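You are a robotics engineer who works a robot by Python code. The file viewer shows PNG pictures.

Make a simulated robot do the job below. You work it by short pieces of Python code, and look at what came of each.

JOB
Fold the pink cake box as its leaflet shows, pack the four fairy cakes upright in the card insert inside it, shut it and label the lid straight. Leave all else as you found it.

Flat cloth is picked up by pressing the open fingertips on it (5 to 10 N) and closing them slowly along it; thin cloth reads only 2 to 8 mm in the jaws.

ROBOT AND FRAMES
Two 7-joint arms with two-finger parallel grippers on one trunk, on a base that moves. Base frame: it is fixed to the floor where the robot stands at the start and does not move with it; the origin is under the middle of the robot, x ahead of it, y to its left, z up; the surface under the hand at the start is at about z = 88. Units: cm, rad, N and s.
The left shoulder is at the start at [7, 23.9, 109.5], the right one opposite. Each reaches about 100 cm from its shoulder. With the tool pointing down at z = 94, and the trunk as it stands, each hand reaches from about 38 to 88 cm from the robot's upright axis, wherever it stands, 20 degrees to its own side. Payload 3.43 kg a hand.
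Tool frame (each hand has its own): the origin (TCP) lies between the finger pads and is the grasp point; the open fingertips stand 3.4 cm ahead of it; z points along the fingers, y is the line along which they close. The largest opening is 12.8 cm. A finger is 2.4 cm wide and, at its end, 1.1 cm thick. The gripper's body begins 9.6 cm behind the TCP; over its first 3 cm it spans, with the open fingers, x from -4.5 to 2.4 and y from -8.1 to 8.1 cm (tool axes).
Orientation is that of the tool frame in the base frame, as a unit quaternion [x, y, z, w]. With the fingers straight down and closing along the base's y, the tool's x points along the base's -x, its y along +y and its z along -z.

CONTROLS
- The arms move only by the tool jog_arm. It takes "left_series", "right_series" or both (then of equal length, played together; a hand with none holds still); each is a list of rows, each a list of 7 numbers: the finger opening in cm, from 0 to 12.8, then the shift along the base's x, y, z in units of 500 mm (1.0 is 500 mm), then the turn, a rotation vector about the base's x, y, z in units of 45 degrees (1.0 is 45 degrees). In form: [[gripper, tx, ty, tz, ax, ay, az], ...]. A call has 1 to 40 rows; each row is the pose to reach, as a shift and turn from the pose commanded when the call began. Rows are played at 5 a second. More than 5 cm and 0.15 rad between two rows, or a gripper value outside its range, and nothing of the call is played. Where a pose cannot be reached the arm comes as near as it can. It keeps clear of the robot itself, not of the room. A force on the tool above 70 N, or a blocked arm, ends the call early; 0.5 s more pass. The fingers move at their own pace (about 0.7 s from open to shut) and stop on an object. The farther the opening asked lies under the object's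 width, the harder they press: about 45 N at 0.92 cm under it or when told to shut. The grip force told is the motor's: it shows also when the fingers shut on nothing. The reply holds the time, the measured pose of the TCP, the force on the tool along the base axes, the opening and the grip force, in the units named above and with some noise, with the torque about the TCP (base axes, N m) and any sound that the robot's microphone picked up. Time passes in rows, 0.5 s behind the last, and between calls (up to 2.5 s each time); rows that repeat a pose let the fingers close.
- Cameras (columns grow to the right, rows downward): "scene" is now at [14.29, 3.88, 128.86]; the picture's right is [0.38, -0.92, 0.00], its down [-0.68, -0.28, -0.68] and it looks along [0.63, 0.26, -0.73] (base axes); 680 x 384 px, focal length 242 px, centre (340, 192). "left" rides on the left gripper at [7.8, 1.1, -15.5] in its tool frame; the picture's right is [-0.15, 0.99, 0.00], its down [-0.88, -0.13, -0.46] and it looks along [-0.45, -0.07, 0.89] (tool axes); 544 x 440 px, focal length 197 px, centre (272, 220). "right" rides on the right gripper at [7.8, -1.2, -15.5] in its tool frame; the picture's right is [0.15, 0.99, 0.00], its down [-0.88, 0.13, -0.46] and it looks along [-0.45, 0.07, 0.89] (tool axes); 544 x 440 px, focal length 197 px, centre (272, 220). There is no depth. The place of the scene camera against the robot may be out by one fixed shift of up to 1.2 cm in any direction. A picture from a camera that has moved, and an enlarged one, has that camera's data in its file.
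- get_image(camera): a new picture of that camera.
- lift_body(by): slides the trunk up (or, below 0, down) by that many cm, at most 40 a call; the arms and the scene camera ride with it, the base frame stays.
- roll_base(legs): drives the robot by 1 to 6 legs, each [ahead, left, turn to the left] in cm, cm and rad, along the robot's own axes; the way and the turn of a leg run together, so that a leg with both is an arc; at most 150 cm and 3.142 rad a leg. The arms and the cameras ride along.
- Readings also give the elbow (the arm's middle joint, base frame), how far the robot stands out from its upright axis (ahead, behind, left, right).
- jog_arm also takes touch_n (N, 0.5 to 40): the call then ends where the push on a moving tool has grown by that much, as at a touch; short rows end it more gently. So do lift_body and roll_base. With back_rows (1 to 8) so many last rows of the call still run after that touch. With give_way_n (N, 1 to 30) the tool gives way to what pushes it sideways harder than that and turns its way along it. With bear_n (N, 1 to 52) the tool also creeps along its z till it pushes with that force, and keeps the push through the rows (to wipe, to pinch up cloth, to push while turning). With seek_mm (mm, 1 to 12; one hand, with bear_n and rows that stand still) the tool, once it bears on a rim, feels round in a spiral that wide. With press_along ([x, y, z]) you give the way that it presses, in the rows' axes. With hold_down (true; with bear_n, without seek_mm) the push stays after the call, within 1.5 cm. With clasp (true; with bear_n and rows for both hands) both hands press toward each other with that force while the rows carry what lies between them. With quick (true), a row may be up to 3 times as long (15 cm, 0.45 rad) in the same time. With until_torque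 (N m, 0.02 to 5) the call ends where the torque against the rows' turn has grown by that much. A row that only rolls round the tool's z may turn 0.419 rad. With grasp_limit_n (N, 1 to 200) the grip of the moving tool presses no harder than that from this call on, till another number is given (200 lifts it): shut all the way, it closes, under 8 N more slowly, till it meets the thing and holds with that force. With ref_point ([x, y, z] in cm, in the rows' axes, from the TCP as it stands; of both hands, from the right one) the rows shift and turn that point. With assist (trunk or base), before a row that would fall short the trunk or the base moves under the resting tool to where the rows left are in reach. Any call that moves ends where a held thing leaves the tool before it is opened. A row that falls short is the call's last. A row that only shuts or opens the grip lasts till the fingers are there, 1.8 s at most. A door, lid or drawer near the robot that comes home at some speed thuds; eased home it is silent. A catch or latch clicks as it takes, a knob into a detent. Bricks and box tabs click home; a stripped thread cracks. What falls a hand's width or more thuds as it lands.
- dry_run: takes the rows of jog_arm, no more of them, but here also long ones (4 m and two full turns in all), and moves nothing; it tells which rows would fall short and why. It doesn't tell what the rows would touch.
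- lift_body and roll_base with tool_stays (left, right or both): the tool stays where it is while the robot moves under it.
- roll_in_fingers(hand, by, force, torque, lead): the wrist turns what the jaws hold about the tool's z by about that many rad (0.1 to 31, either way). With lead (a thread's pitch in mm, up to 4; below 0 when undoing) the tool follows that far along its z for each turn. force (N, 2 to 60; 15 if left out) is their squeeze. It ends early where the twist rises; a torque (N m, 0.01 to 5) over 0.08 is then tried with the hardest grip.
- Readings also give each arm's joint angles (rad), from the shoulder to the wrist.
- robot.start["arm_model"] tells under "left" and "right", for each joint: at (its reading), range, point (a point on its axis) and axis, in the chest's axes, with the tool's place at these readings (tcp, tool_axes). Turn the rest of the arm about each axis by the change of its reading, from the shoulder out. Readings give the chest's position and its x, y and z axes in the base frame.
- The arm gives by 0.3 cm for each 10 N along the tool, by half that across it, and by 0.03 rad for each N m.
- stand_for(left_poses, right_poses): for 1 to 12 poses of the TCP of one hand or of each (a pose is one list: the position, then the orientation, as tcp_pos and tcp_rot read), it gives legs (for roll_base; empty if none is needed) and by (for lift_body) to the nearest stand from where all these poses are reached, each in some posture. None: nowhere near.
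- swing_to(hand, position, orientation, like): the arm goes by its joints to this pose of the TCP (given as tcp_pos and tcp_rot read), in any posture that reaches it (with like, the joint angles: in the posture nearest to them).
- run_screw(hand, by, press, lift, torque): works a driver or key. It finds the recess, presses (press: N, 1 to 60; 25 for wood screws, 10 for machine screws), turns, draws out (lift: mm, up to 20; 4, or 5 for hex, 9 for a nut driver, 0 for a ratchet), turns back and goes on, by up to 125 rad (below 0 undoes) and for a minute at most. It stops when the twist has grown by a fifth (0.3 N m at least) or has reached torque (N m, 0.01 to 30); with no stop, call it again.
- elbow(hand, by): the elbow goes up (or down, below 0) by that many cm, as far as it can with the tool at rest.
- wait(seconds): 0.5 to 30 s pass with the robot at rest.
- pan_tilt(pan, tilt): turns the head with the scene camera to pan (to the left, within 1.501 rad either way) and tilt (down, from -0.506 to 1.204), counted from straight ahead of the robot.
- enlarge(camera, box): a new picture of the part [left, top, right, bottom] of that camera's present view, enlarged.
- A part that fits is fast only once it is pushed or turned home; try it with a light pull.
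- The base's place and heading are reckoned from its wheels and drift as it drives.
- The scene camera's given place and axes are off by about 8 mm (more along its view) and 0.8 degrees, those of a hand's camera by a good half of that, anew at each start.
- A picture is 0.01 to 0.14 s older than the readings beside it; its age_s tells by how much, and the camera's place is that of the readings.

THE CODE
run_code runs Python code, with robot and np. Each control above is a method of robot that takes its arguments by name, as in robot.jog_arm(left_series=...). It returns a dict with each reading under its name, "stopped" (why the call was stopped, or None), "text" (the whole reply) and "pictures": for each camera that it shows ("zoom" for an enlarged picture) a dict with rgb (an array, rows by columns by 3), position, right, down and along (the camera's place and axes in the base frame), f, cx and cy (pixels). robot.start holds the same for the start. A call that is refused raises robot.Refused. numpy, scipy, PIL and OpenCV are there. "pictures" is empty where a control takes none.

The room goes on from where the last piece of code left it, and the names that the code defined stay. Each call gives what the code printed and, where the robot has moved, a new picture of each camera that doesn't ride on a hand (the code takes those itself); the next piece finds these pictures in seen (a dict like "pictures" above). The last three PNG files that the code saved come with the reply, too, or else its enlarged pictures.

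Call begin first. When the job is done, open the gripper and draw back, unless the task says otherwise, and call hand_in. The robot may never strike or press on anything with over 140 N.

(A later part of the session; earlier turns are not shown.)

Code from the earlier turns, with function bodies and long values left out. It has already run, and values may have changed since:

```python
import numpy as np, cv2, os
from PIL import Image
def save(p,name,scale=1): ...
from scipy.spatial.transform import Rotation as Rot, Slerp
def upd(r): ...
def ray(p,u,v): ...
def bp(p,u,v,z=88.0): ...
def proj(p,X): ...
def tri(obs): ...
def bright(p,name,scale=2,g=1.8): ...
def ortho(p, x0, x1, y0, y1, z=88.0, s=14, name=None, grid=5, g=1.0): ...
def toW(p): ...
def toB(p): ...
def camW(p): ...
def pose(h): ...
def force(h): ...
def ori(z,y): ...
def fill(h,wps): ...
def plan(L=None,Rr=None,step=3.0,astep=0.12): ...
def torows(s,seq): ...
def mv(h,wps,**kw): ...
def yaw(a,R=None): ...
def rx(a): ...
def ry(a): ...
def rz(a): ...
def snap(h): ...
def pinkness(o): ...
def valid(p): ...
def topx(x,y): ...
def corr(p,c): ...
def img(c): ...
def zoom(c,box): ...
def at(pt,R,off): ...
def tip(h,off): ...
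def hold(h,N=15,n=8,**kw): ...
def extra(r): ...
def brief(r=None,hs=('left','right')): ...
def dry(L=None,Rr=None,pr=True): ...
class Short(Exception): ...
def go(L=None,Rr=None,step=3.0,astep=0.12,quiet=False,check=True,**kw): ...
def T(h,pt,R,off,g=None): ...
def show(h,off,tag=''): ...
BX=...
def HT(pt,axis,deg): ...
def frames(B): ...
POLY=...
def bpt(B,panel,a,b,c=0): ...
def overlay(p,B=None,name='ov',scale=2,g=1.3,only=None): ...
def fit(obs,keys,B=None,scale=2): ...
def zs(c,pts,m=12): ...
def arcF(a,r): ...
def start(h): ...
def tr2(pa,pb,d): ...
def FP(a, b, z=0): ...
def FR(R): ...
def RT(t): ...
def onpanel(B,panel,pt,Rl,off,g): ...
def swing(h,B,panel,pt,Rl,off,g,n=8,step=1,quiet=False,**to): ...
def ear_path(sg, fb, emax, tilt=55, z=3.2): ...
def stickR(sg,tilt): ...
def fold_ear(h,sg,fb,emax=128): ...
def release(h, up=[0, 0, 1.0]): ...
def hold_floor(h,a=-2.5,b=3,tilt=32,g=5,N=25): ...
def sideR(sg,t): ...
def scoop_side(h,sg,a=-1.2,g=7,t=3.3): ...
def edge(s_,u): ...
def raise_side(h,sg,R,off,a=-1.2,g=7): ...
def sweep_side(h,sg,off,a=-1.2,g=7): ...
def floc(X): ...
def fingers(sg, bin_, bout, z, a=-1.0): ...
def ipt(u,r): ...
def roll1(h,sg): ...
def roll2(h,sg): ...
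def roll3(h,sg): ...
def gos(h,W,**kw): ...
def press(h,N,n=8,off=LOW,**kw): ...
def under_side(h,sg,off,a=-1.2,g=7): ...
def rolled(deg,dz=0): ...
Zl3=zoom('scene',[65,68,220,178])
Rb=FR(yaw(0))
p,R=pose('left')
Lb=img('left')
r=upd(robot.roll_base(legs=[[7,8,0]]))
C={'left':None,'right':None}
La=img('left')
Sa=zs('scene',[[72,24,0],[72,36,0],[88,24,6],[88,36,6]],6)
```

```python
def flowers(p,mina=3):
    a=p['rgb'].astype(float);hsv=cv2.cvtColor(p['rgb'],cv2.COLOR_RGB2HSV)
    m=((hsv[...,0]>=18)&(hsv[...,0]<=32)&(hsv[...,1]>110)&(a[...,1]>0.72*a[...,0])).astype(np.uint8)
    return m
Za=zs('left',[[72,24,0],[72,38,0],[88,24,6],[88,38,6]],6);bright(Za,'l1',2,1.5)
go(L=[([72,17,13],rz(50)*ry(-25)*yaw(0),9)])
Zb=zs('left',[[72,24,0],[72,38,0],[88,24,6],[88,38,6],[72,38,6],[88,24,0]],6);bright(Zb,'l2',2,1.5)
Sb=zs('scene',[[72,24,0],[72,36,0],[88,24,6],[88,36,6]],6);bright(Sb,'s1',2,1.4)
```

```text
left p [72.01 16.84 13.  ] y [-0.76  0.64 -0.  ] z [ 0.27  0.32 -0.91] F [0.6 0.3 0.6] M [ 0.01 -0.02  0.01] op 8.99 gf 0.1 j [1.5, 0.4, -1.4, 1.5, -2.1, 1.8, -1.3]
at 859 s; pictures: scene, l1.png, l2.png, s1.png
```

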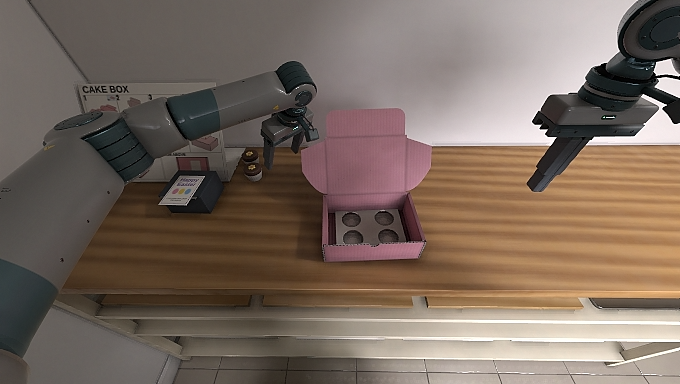

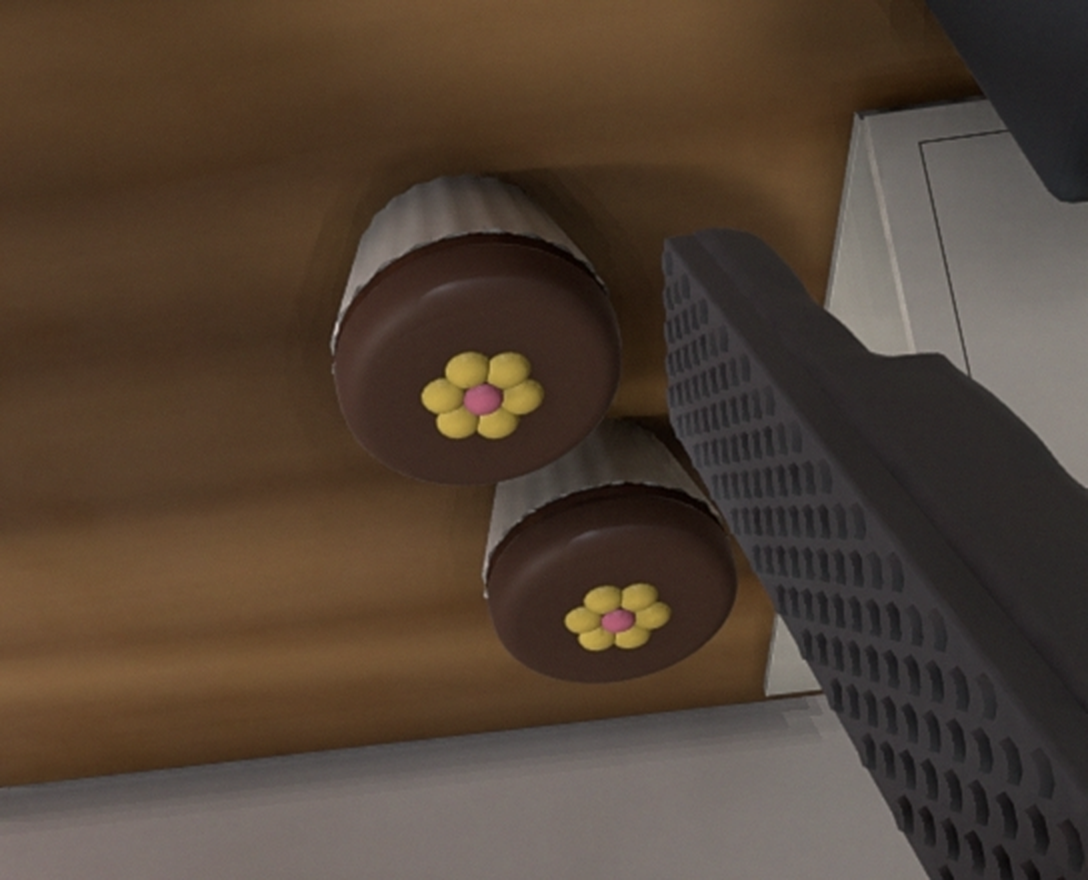

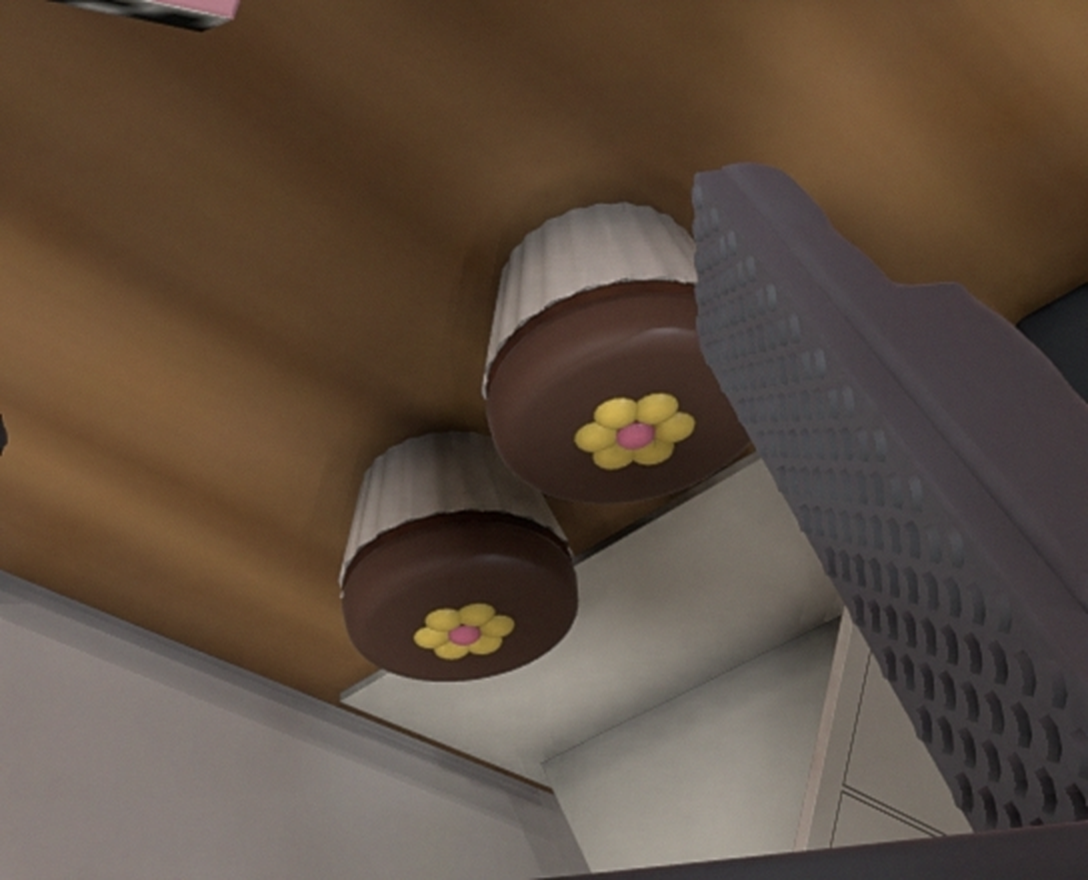

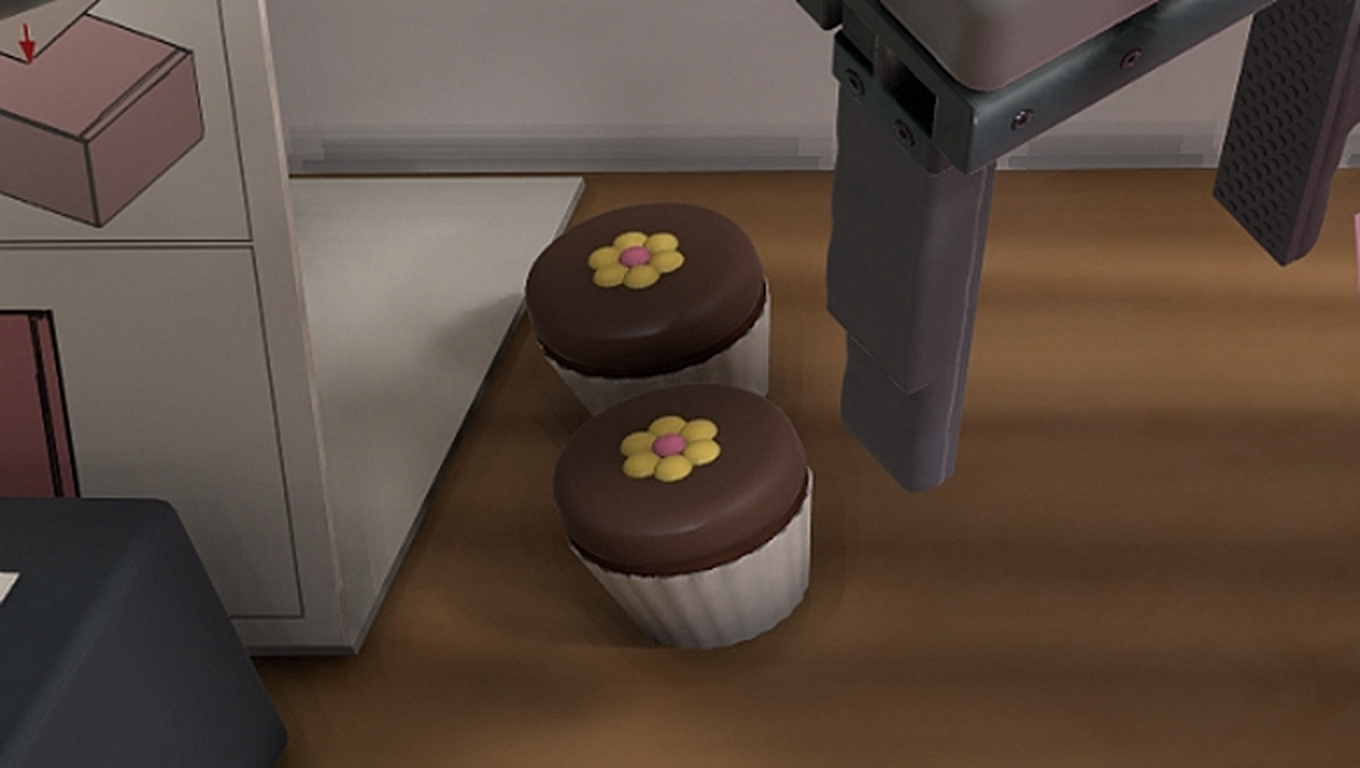

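```python
for nm,a,b,c in [('A',(483,399),(635,435),(669,445)),('B',(618,621),(464,635),(635,256))]:
    print(nm,tri([(Za,a[0]/2,a[1]/2),(Zb,b[0]/2,b[1]/2)]),tri([(Za,a[0]/2,a[1]/2),(Zb,b[0]/2,b[1]/2),(Sb,c[0]/2,c[1]/2)]))
def cakeov(p,cs,name,prof=((2.15,0),(2.8,3.2),(2.75,4.0)),g=1.5):
    im=cv2.resize(np.clip(p['rgb'].astype(float)*g,0,255).astype(np.uint8),None,fx=2,fy=2,interpolation=cv2.INTER_CUBIC)
    t=np.linspace(0,2*np.pi,60)
    for c in cs:
        for r_,z_ in prof:
            X=np.c_[c[0]+r_*np.cos(t),c[1]+r_*np.sin(t),np.full(60,z_+(c[2] if len(c)>2 else 0))]
            cv2.polylines(im,[np.round(proj(p,X)*2).astype(np.int32)],True,(0,255,120),1,cv2.LINE_AA)
    Image.fromarray(im).save(name+'.png')
cA=tri([(Za,483/2,399/2),(Zb,635/2,435/2)])[0];cB=tri([(Za,618/2,621/2),(Zb,464/2,635/2)])[0]
cakeov(Za,[cA[:2],cB[:2]],'l1');cakeov(Zb,[cA[:2],cB[:2]],'l2')
print('leaflet base corner',bp(Za,858/2,113/2,0),bp(Za,766/2,693/2,0.2),bp(Zb,341/2,697/2,0.2))
Ps=zoom('scene',[260,95,500,275]);overlay(Ps,BX,'s1')
```

```text
A (array([75.50698874, 29.08299734,  4.45572072]), [array([-0.2, -0.6]), array([-0.1,  0.5])]) (array([75.50224797, 29.09289555,  4.50299098]), [array([0.3, 0.1]), array([0.4, 1.4]), array([0.9, 1.3])])
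B (array([82.80546964, 31.87162609,  4.50260719]), [array([-0.2, -0.8]), array([-0.1,  0.6])]) (array([82.80993667, 31.88123368,  4.52988776]), [array([ 0.1, -0.3]), array([0. , 1.2]), array([0.5, 1. ])])
leaflet base corner [73.30476208 37.27712915 -0.        ] [92.36275522 37.16875443  0.2       ] [92.10134765 37.05541191  0.2       ]
at 859 s; pictures: l1.png, l2.png, s1.png
```

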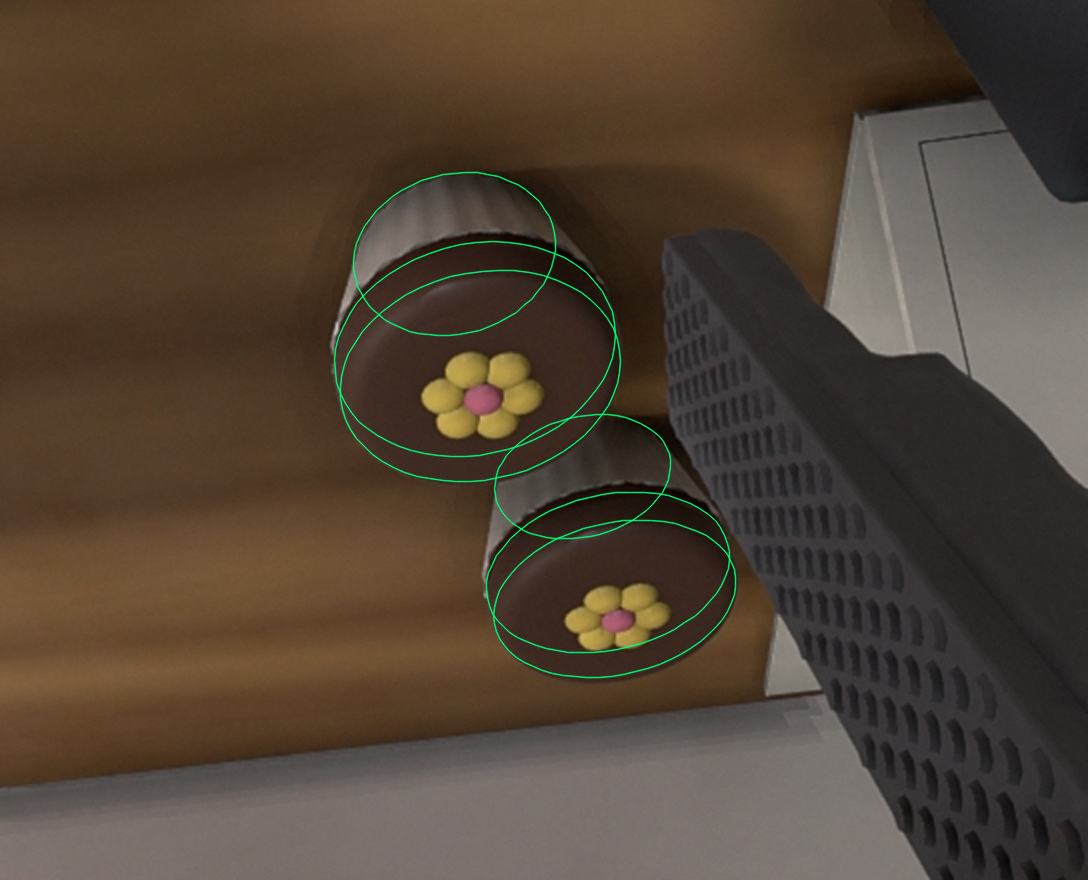

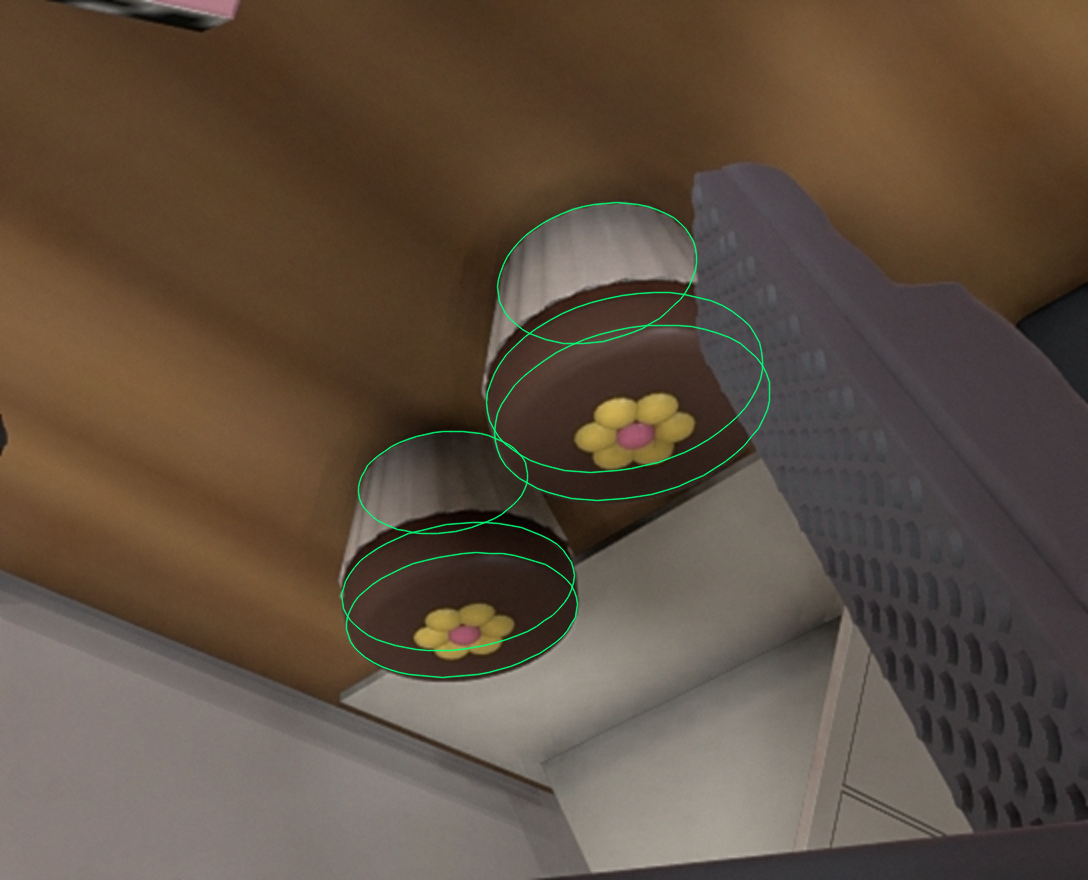

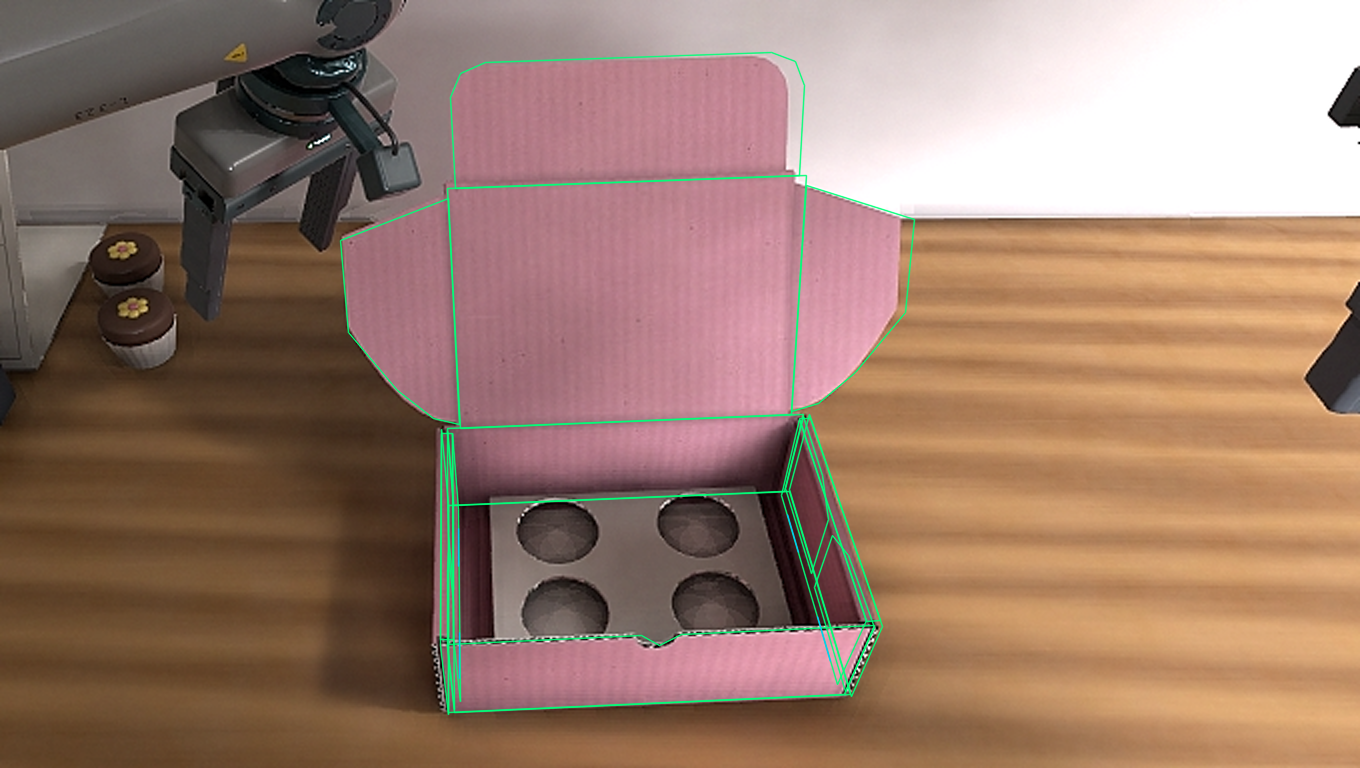

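```python
from scipy.spatial import cKDTree
from matplotlib.path import Path as _P
```

```text
Traceback (most recent call last):
  File "code97", line 2, in <module>
    from matplotlib.path import Path as _P
ModuleNotFoundError: No module named 'matplotlib'
at 859 s; pictures: none, as the robot has not moved
```

```python
from scipy.spatial import cKDTree
def onplane(p,u,v,n,d):
    o=np.array(p['position']);w=bp(p,u,v,-50)-o
    return o+w*(d-o@n)/(w@n)
LT=onplane(Zl3,1190/2.2,50/2.2,np.array([0,1.,0]),37.2);print('leaflet top right',LT)
def boxpts(x0,x1,y0,y1,z0,z1,s=0.7):
    ax=[np.linspace(a,b,max(2,int((b-a)/s)+1)) for a,b in((x0,x1),(y0,y1),(z0,z1))]
    X=np.stack(np.meshgrid(*ax,indexing='ij'),-1)
    m=np.zeros(X.shape[:3],bool);m[[0,-1]]=1;m[:,[0,-1]]=1;m[:,:,[0,-1]]=1
    return X[m]
def handpts(g,h='left',parts=False):
    w=g/2;s=1 if h=='left' else -1
    d={'f+':np.r_[boxpts(-1.2,1.2,w,w+1.1,-0.9,3.4,0.3),boxpts(-1.2,1.2,w,w+1.7,-9.6,-0.9,0.4)],
       'f-':np.r_[boxpts(-1.2,1.2,-w-1.1,-w,-0.9,3.4,0.3),boxpts(-1.2,1.2,-w-1.7,-w,-9.6,-0.9,0.4)],
       'body':np.r_[boxpts(-4.5,2.4,-8.1,8.1,-16,-9.6),boxpts(-7,4,-3.5,3.5,-28,-14)],
       'cam':boxpts(4,10.5,s*1.1-1.7,s*1.1+1.7,-20,-14.5)}
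    return d if parts else np.concatenate(list(d.values()))
def panelpts(B,k,s=0.35):
    P=np.array(POLY[k],np.float32);lo=P.min(0);hi=P.max(0)
    q=[(a,b) for a in np.arange(lo[0],hi[0]+.01,s) for b in np.arange(lo[1],hi[1]+.01,s) if cv2.pointPolygonTest(P,(float(a),float(b)),False)>=0]
    for i in range(len(P)):
        n=int(np.linalg.norm(P[i]-P[i-1])/s)+2;q+=[tuple(P[i]+(P[i-1]-P[i])*t) for t in np.linspace(0,1,n)]
    q=np.array(q);return np.c_[q,np.zeros(len(q)),np.ones(len(q))]
PP={k:panelpts(BX,k) for k in POLY}
def boxcloud(B,keys=None):
    F=frames(B);return {k:(F[k]@PP[k].T).T[:,:3] for k in (keys or ['front','back','lid','tuck','wl','wr','sl','sr','il','ir'])}
tt=np.linspace(0,1,40)
OBS={'leaflet':np.array([[73.3+(LT[0]-73.3)*t,y,LT[2]*t] for t in tt for y in np.arange(37.2,77,0.7)]),
     'disp':boxpts(56.5,71,38,50,0,7.7)}
def clear(h,p,R,g,B=None,keys=None,top=4):
    H={k:R.apply(v)+p for k,v in handpts(g,h,True).items()};out=[]
    O=dict(OBS,**boxcloud(B or BX,keys))
    for hk,X in H.items():
        t=cKDTree(X)
        for k,Y in O.items(): out.append((round(float(t.query(Y)[0].min()),1),hk,k))
        out+=[(round(79.5-X[:,1].max(),1),hk,'lwall'),(round(93-X[:,0].max(),1),hk,'bwall'),(round(X[:,2].min(),1),hk,'counter')]
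    return [(float(a),b,c) for a,b,c in sorted(out)[:top]]
BX['lid']=-25.5
def cakeR(yw,t=20): return rz(yw)*ry(-t)*yaw(0)
GO=np.array([0,0,2.4])  # the pad point that meets the rim
def cakeT(c,yw,dz=0,g=8.0,t=20): return T('left',[c[0],c[1],3.15+dz],cakeR(yw,t),GO,g)
print('now',clear('left',*pose('left'),9))
for c,yw in((cA,35),(cB,75)):
    for dz in(0,8): print(clear('left',*cakeT(c,yw,dz),top=6))
    dry([cakeT(c,yw,8),cakeT(c,yw,0)])
HOLE={'FL':(49.6,-3.05),'FR':(50.05,-12.05),'BL':(55.8,-2.8),'BR':(56.2,-11.75)}
for k,c in HOLE.items():
    print(k,clear('left',*cakeT(c,2.8,0.42,7.0),top=5)); dry([cakeT(c,2.8,10),cakeT(c,2.8,0.4)])
```

```text
leaflet top right [88.69107888 37.2        26.33808394]
now [(3.3, 'body', 'tuck'), (3.5, 'cam', 'wl'), (3.9, 'cam', 'lid'), (4.2, 'body', 'wl')]
[(1.8, 'f+', 'counter'), (1.8, 'f-', 'counter'), (3.2, 'f+', 'leaflet'), (4.4, 'f+', 'disp'), (8.2, 'body', 'disp'), (9.1, 'cam', 'wl')]
[(5.5, 'f+', 'disp'), (5.8, 'f+', 'leaflet'), (9.8, 'f+', 'counter'), (9.8, 'f-', 'counter'), (10.6, 'f-', 'leaflet'), (10.8, 'cam', 'wl')]
every row is in reach
[(1.8, 'f+', 'counter'), (1.8, 'f-', 'counter'), (2.3, 'body', 'bwall'), (3.7, 'f+', 'leaflet'), (4.7, 'f-', 'bwall'), (4.8, 'body', 'leaflet')]
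[(2.3, 'body', 'bwall'), (2.8, 'f+', 'leaflet'), (4.7, 'f-', 'bwall'), (6.1, 'body', 'leaflet'), (7.6, 'f-', 'leaflet'), (8.5, 'f+', 'disp')]
every row is in reach
FL [(1.3, 'f+', 'il'), (2.0, 'f+', 'sl'), (2.2, 'f+', 'counter'), (2.2, 'f-', 'counter'), (2.3, 'f+', 'front')]
every row is in reach
FR [(1.1, 'f-', 'ir'), (1.8, 'f-', 'sr'), (2.2, 'f+', 'counter'), (2.2, 'f-', 'counter'), (2.3, 'f+', 'front')]
every row is in reach
BL [(1.3, 'f+', 'il'), (2.0, 'f+', 'sl'), (2.2, 'f+', 'counter'), (2.2, 'f-', 'counter'), (2.6, 'f+', 'back')]
every row is in reach
BR [(1.1, 'f-', 'ir'), (1.8, 'f-', 'sr'), (2.2, 'f+', 'counter'), (2.2, 'f-', 'counter'), (2.7, 'f+', 'back')]
every row is in reach
at 859 s; pictures: scene
```

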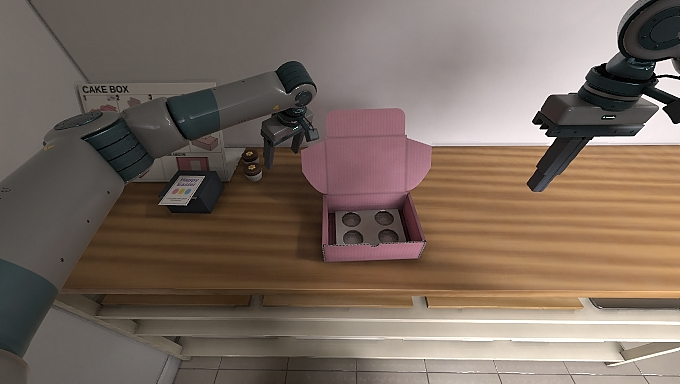

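```python
def pinkc(p,guess,z=4.48,rad=1.6):
    # centre of the flower's pink middle near a guess
    a=p['rgb'].astype(float);H,W=a.shape[:2]
    c=proj(p,np.array([guess[0],guess[1],z]));r_=np.linalg.norm(proj(p,np.array([guess[0]+rad*.7,guess[1]+rad*.7,z]))-c)+3
    vv,uu=np.mgrid[:H,:W]
    m=(a[...,0]>1.5*a[...,1])&(a[...,2]>1.1*a[...,1])&(a[...,0]>55)&((uu-c[0])**2+(vv-c[1])**2<(1.3*r_)**2)
    if m.sum()<5: return None
    return bp(p,uu[m].mean()+.5,vv[m].mean()+.5,z),int(m.sum())
def lookcake(c,z0=0,name='l1',m=5.5):
    Z=zs('left',[[c[0]+i*m,c[1]+j*m,z0+k] for i in(-1,1) for j in(-1,1) for k in(0,5)],2)
    f=pinkc(Z,c,4.48+z0);print('flower',f)
    cakeov(Z,[[*(f[0][:2] if f else c[:2]),z0]],name,prof=((2.1,0),(2.83,2.95)))
    return f[0] if f else None
go(L=[cakeT(cA,35,8)])
f=lookcake(cA)
if f is not None and np.linalg.norm(f[:2]-cA[:2])<0.6:
    cA=(cA+f)/2
    go(L=[cakeT(cA,35,0)],step=1,touch_n=3)
    f=lookcake(cA)
save(zs('scene',[[70,22,0],[70,38,0],[88,22,9],[88,38,9]],6),'s1',2)
```

```text
left p [74.85 28.58 13.36] y [-0.57  0.82 -0.  ] z [ 0.29  0.2  -0.94] F [ 0.6 -0.5  0.1] M [ 0.    0.02 -0.01] op 8.14 gf 0.1 j [1.5, 0.6, -1.4, 1.4, -2.0, 1.6, -1.8]
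flower (array([75.54501303, 28.92270042,  4.48      ]), 245)
left p [74.84 28.38  5.37] y [-0.57  0.82  0.  ] z [ 0.28  0.2  -0.94] F [-0.3 -0.2  0.7] M [ 0.05 -0.02  0.  ] op 8.0 gf 0.0 j [1.4, 0.6, -1.5, 1.4, -2.1, 1.5, -1.7]
flower (array([75.48824701, 29.01746168,  4.48      ]), 251)
at 864 s; pictures: scene, l1.png, s1.png
```

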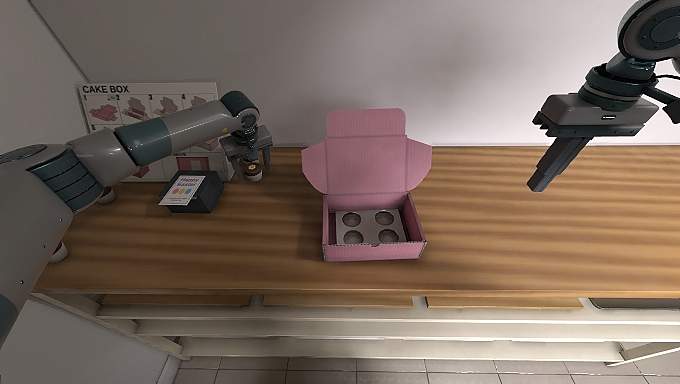

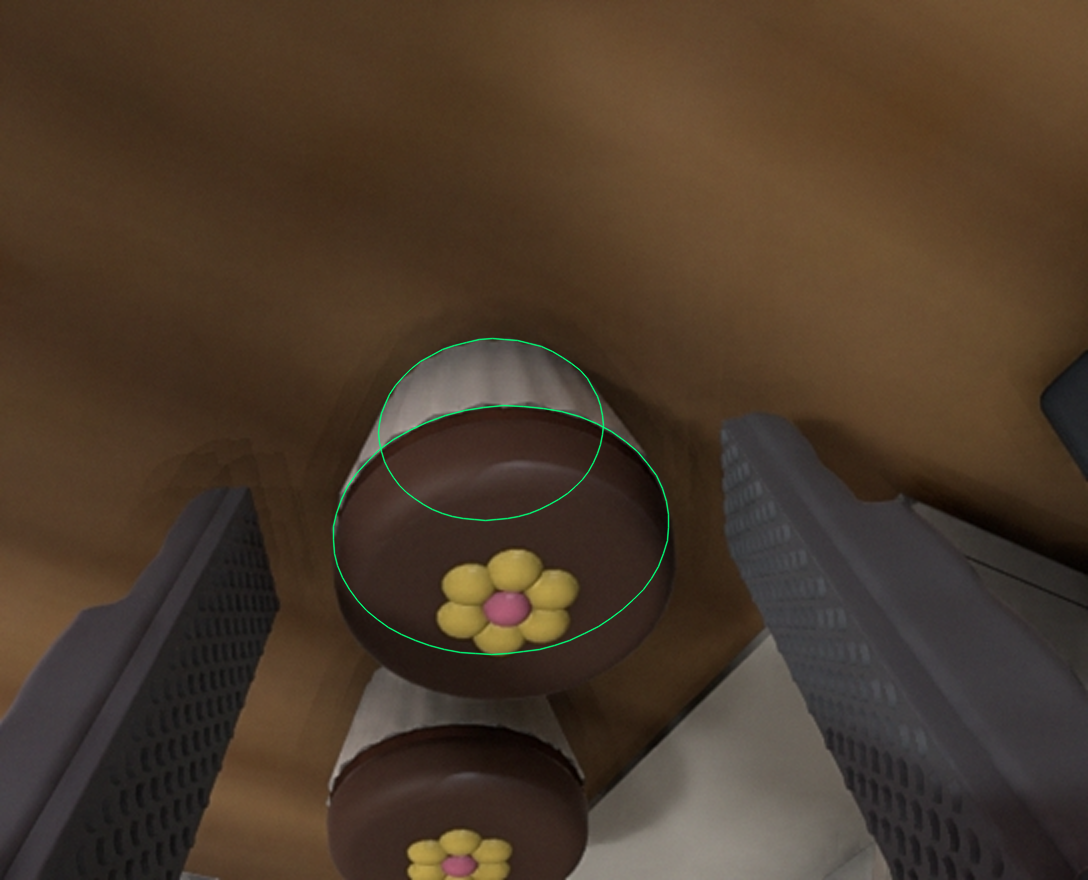

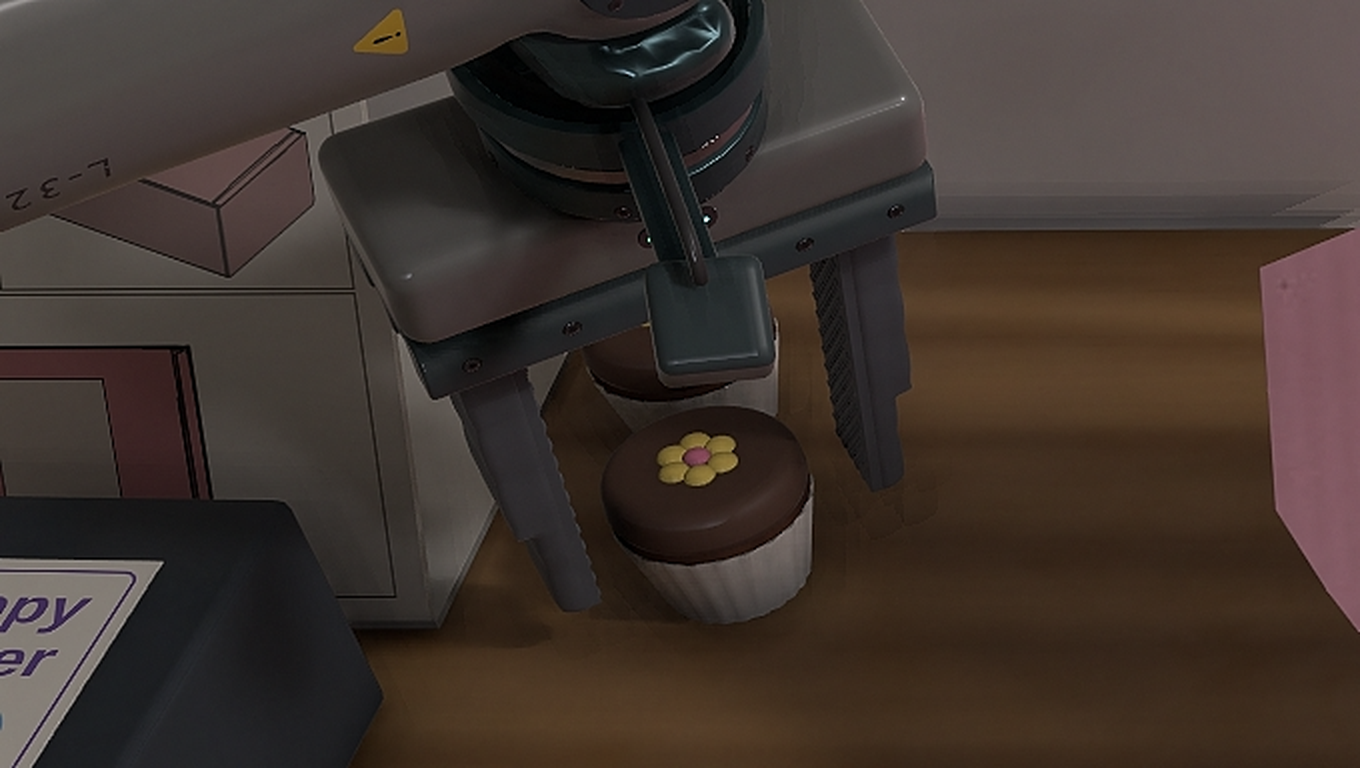

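```python
def grabcake(N=4):
    p,R=start('left')[:2]
    go(L=[(p,R,6.6),(p,R,6.6)],grasp_limit_n=N,quiet=True)
    go(L=[(p,R,0)]*8,grasp_limit_n=N)
    pp,RR_=pose('left');return pp,RR_
def inhand(z0,c):
    # the flower in the tool frame
    f=lookcake(c,z0);p,R=pose('left');return R.inv().apply(f-p)
pg,Rg=grabcake()
F0=inhand(0,cA);print('in hand',F0)
go(L=[(start('left')[0]+[0,0,4],start('left')[1],0)],step=0.8)
dz=pose('left')[0][2]-pg[2]
F1=inhand(dz,cA);print('in hand',F1)
save(zs('scene',[[70,22,0],[70,38,0],[88,22,11],[88,38,11]],6),'s1',2)
```

```text
left p [74.82 28.37  5.38] y [-0.57  0.82 -0.  ] z [ 0.28  0.19 -0.94] F [-0.7  0.3  0. ] M [-0.   -0.01  0.02] op 5.75 gf 2.8 j [1.4, 0.6, -1.5, 1.4, -2.1, 1.5, -1.7]
flower (array([75.59139301, 28.85662917,  4.48      ]), 262)
in hand [-0.55053502 -0.04216123  1.15647445]
left p [74.92 28.36  9.37] y [-0.57  0.82  0.  ] z [ 0.28  0.2  -0.94] F [ 0.5 -0.  -0.6] M [-0.01  0.02 -0.04] op 5.75 gf 2.6 j [1.4, 0.6, -1.4, 1.4, -2.0, 1.5, -1.7]
flower (array([75.72399423, 28.82626436,  8.47      ]), 248)
in hand [-0.56574263 -0.07725073  1.16300464]
at 869 s; pictures: scene, l1.png, s1.png
```

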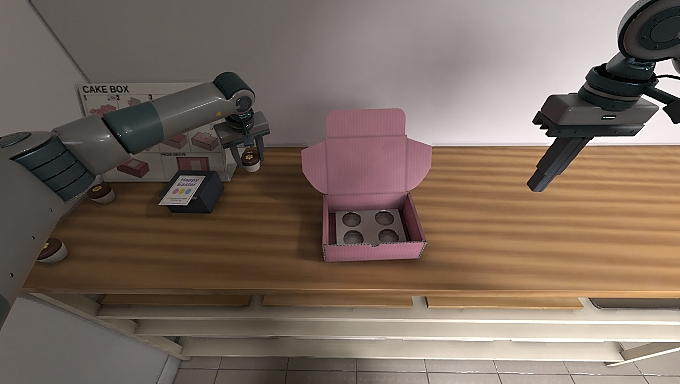

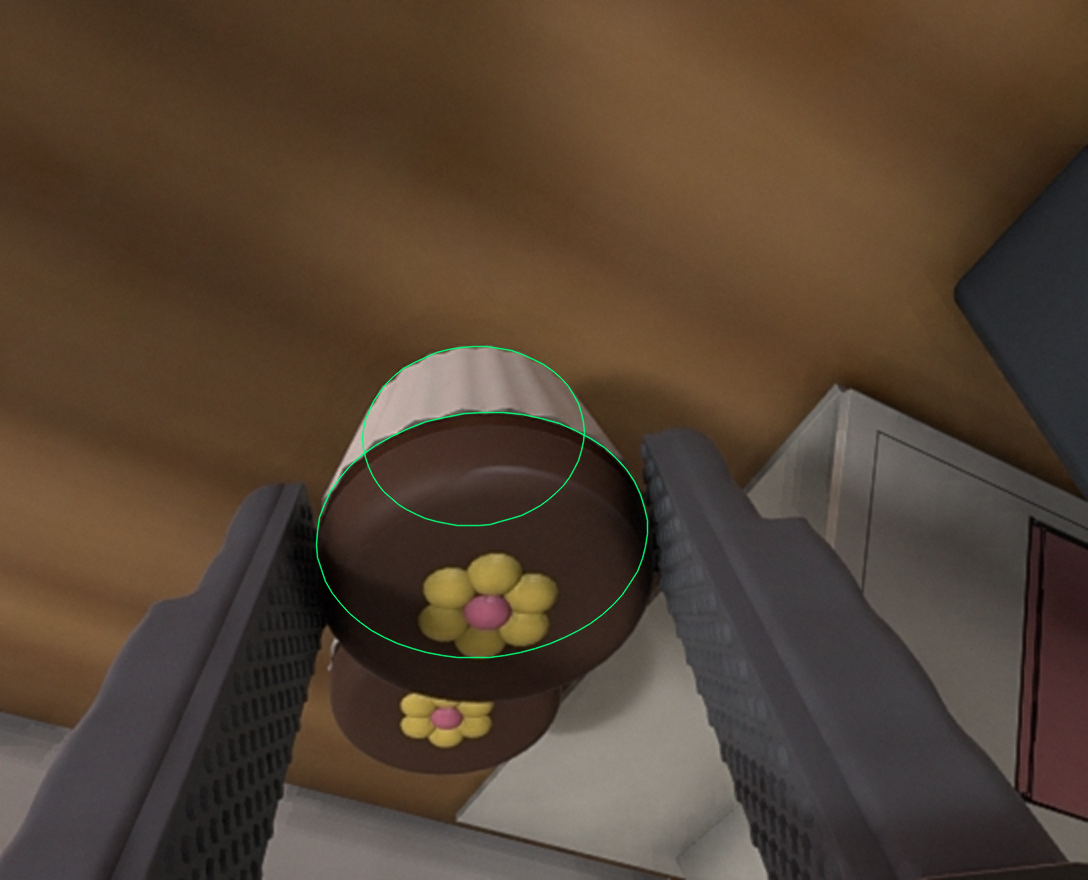

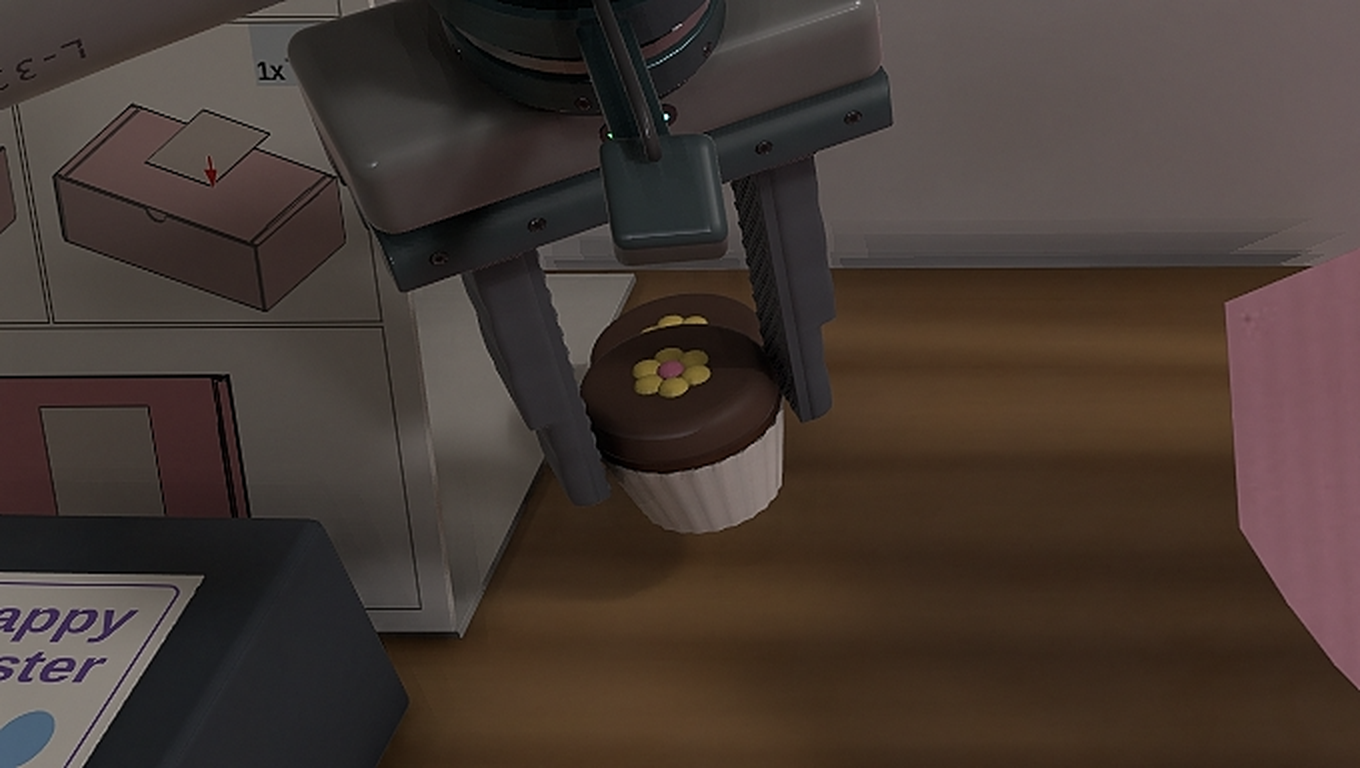

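```python
def baseoff(F,t=20): return F+cakeR(0,t).inv().apply([0,0,-4.48])
def carryT(x,y,z,yw,off,g=0,t=20): return T('left',[x,y,z],cakeR(yw,t),off,g)
def pathclear(h,Wp,n=4,**kw):
    p0,R0=start(h)[:2];res=[]
    for p1,R1,g in Wp:
        sl=Slerp([0,1],Rot.concatenate([R0,R1]))
        res.append(min(clear(h,p0+(np.array(p1)-p0)*t,sl(t),max(g or 0,5.8),top=1,**kw)[0] for t in np.linspace(0,1,n+1)[1:]))
        p0,R0=np.array(p1,float),R1
    print('clear',res);return min(r_[0] for r_ in res)
OFF=baseoff(F1)
Wp=[carryT(72,26,11,30,OFF),carryT(52,23,11,5,OFF),carryT(50,5,11,2.8,OFF),carryT(56,-7.3,10,2.8,OFF)]
if pathclear('left',Wp)>1.5: go(L=Wp,step=2.2)
def holeov(p,name,z=2.0,g=2,extra=None):
    o=ortho(p,43,63,-20,6,z=z,s=40,g=g,grid=0)
    for k,c in HOLE.items(): cv2.circle(o,(int((6-c[1])*40),int((63-c[0])*40)),int(2.55*40),(0,255,120),1,cv2.LINE_AA)
    Image.fromarray(o).save(name+'.png')
Lb=zs('left',[FP(-8,-12,2),FP(8,-12,2),FP(-8,12,2),FP(8,12,2)],3);holeov(Lb,'o1')
Ps=zoom('scene',[300,150,450,270]);holeov(Ps,'o2',g=1.5)
```

```text
clear [(6.2, 'f+', 'disp'), (8.0, 'body', 'wl'), (5.4, 'f-', 'il'), (4.8, 'f+', 'il')]
left p [55.16 -7.29 15.36] y [-0.05  1.   -0.  ] z [ 0.34  0.01 -0.94] F [ 0.2  0.4 -0.5] M [-0.02 -0.05 -0.01] op 5.75 gf 2.9 j [1.5, 0.1, -1.5, 1.9, -1.9, 1.7, -1.4]
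at 876 s; pictures: scene, o1.png, o2.png
```

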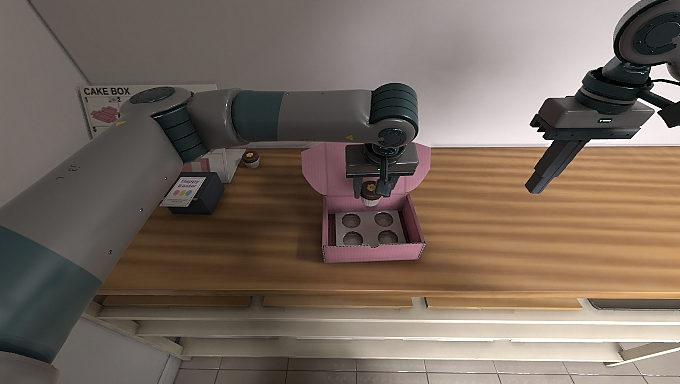

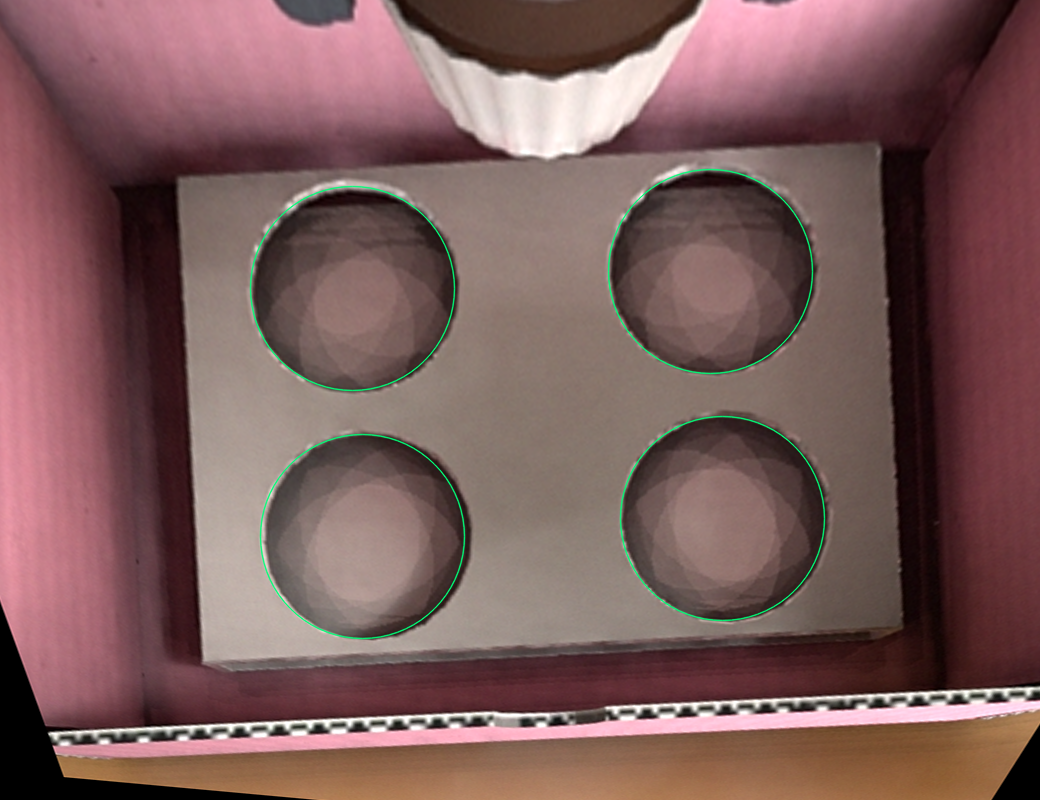

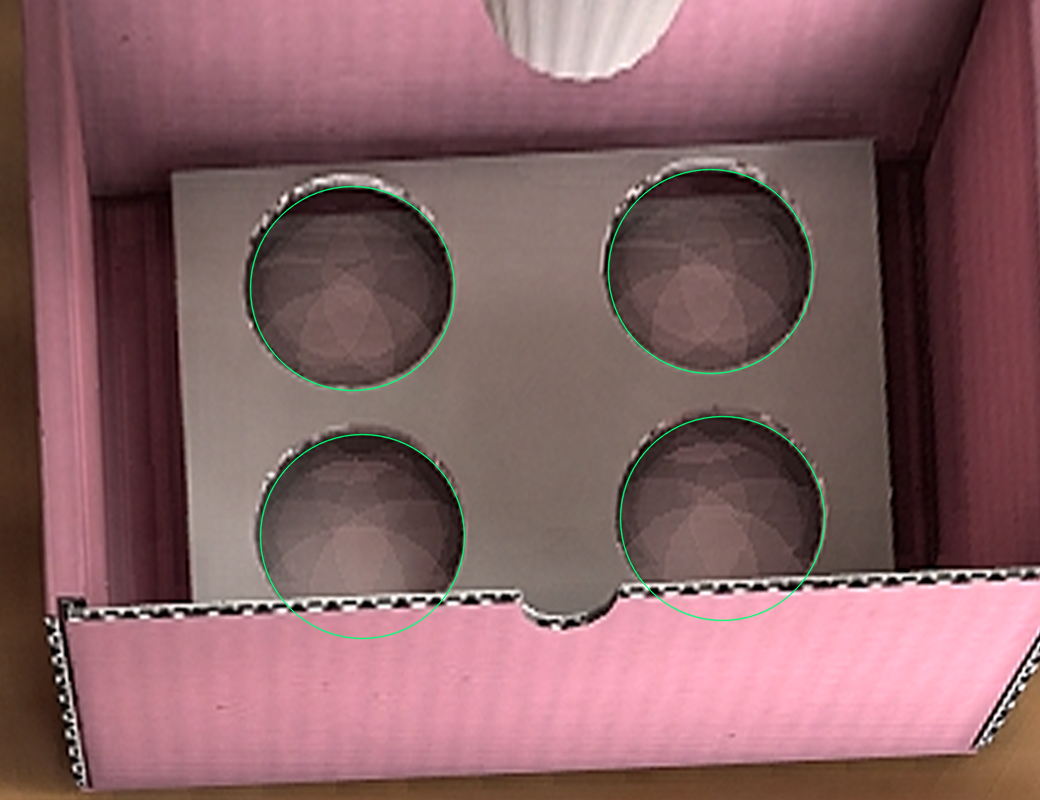

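```python
def over(k,z,off,fix=True):
    c=HOLE[k]
    go(L=[carryT(c[0],c[1],z,2.8,off)],step=1.2,quiet=True)
    e=np.array([c[0],c[1],z])-tip('left',off)
    if fix and np.linalg.norm(e[:2])>0.12:
        p,R=start('left')[:2];go(L=[(p+e*[1,1,0],R,0)]*2,quiet=True)
    print('base at',np.round(tip('left',off),2),'aim',c,'F',np.round(force('left'),1))
def lookplace(k,off,name='l1'):
    c=HOLE[k];b=tip('left',off)
    Z=zs('left',[[c[0]+i*5,c[1]+j*5,z_] for i in(-1,1) for j in(-1,1) for z_ in(1,7)],2)
    im=cv2.resize(np.clip(Z['rgb'].astype(float)*1.6,0,255).astype(np.uint8),None,fx=2,fy=2,interpolation=cv2.INTER_CUBIC)
    t=np.linspace(0,2*np.pi,60)
    for (x_,y_,z_,r_,col) in((c[0],c[1],2.0,2.55,(0,255,120)),(b[0],b[1],b[2],2.1,(255,255,0)),(b[0],b[1],b[2]+2.95,2.83,(255,255,0))):
        X=np.c_[x_+r_*np.cos(t),y_+r_*np.sin(t),np.full(60,z_)]
        cv2.polylines(im,[np.round(proj(Z,X)*2).astype(np.int32)],True,col,1,cv2.LINE_AA)
    Image.fromarray(im).save(name+'.png')
over('BR',9,OFF,False);over('BR',2.6,OFF);lookplace('BR',OFF)
save(zoom('scene',[300,150,450,270]),'s1',2)
```

```text
base at [ 56.22 -11.85   8.89] aim (56.2, -11.75) F [ 0.1 -0.1 -0.9]
base at [ 56.14 -11.73   2.58] aim (56.2, -11.75) F [ 0.3 -0.4 -0.1]
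at 879 s; pictures: scene, l1.png, s1.png
```

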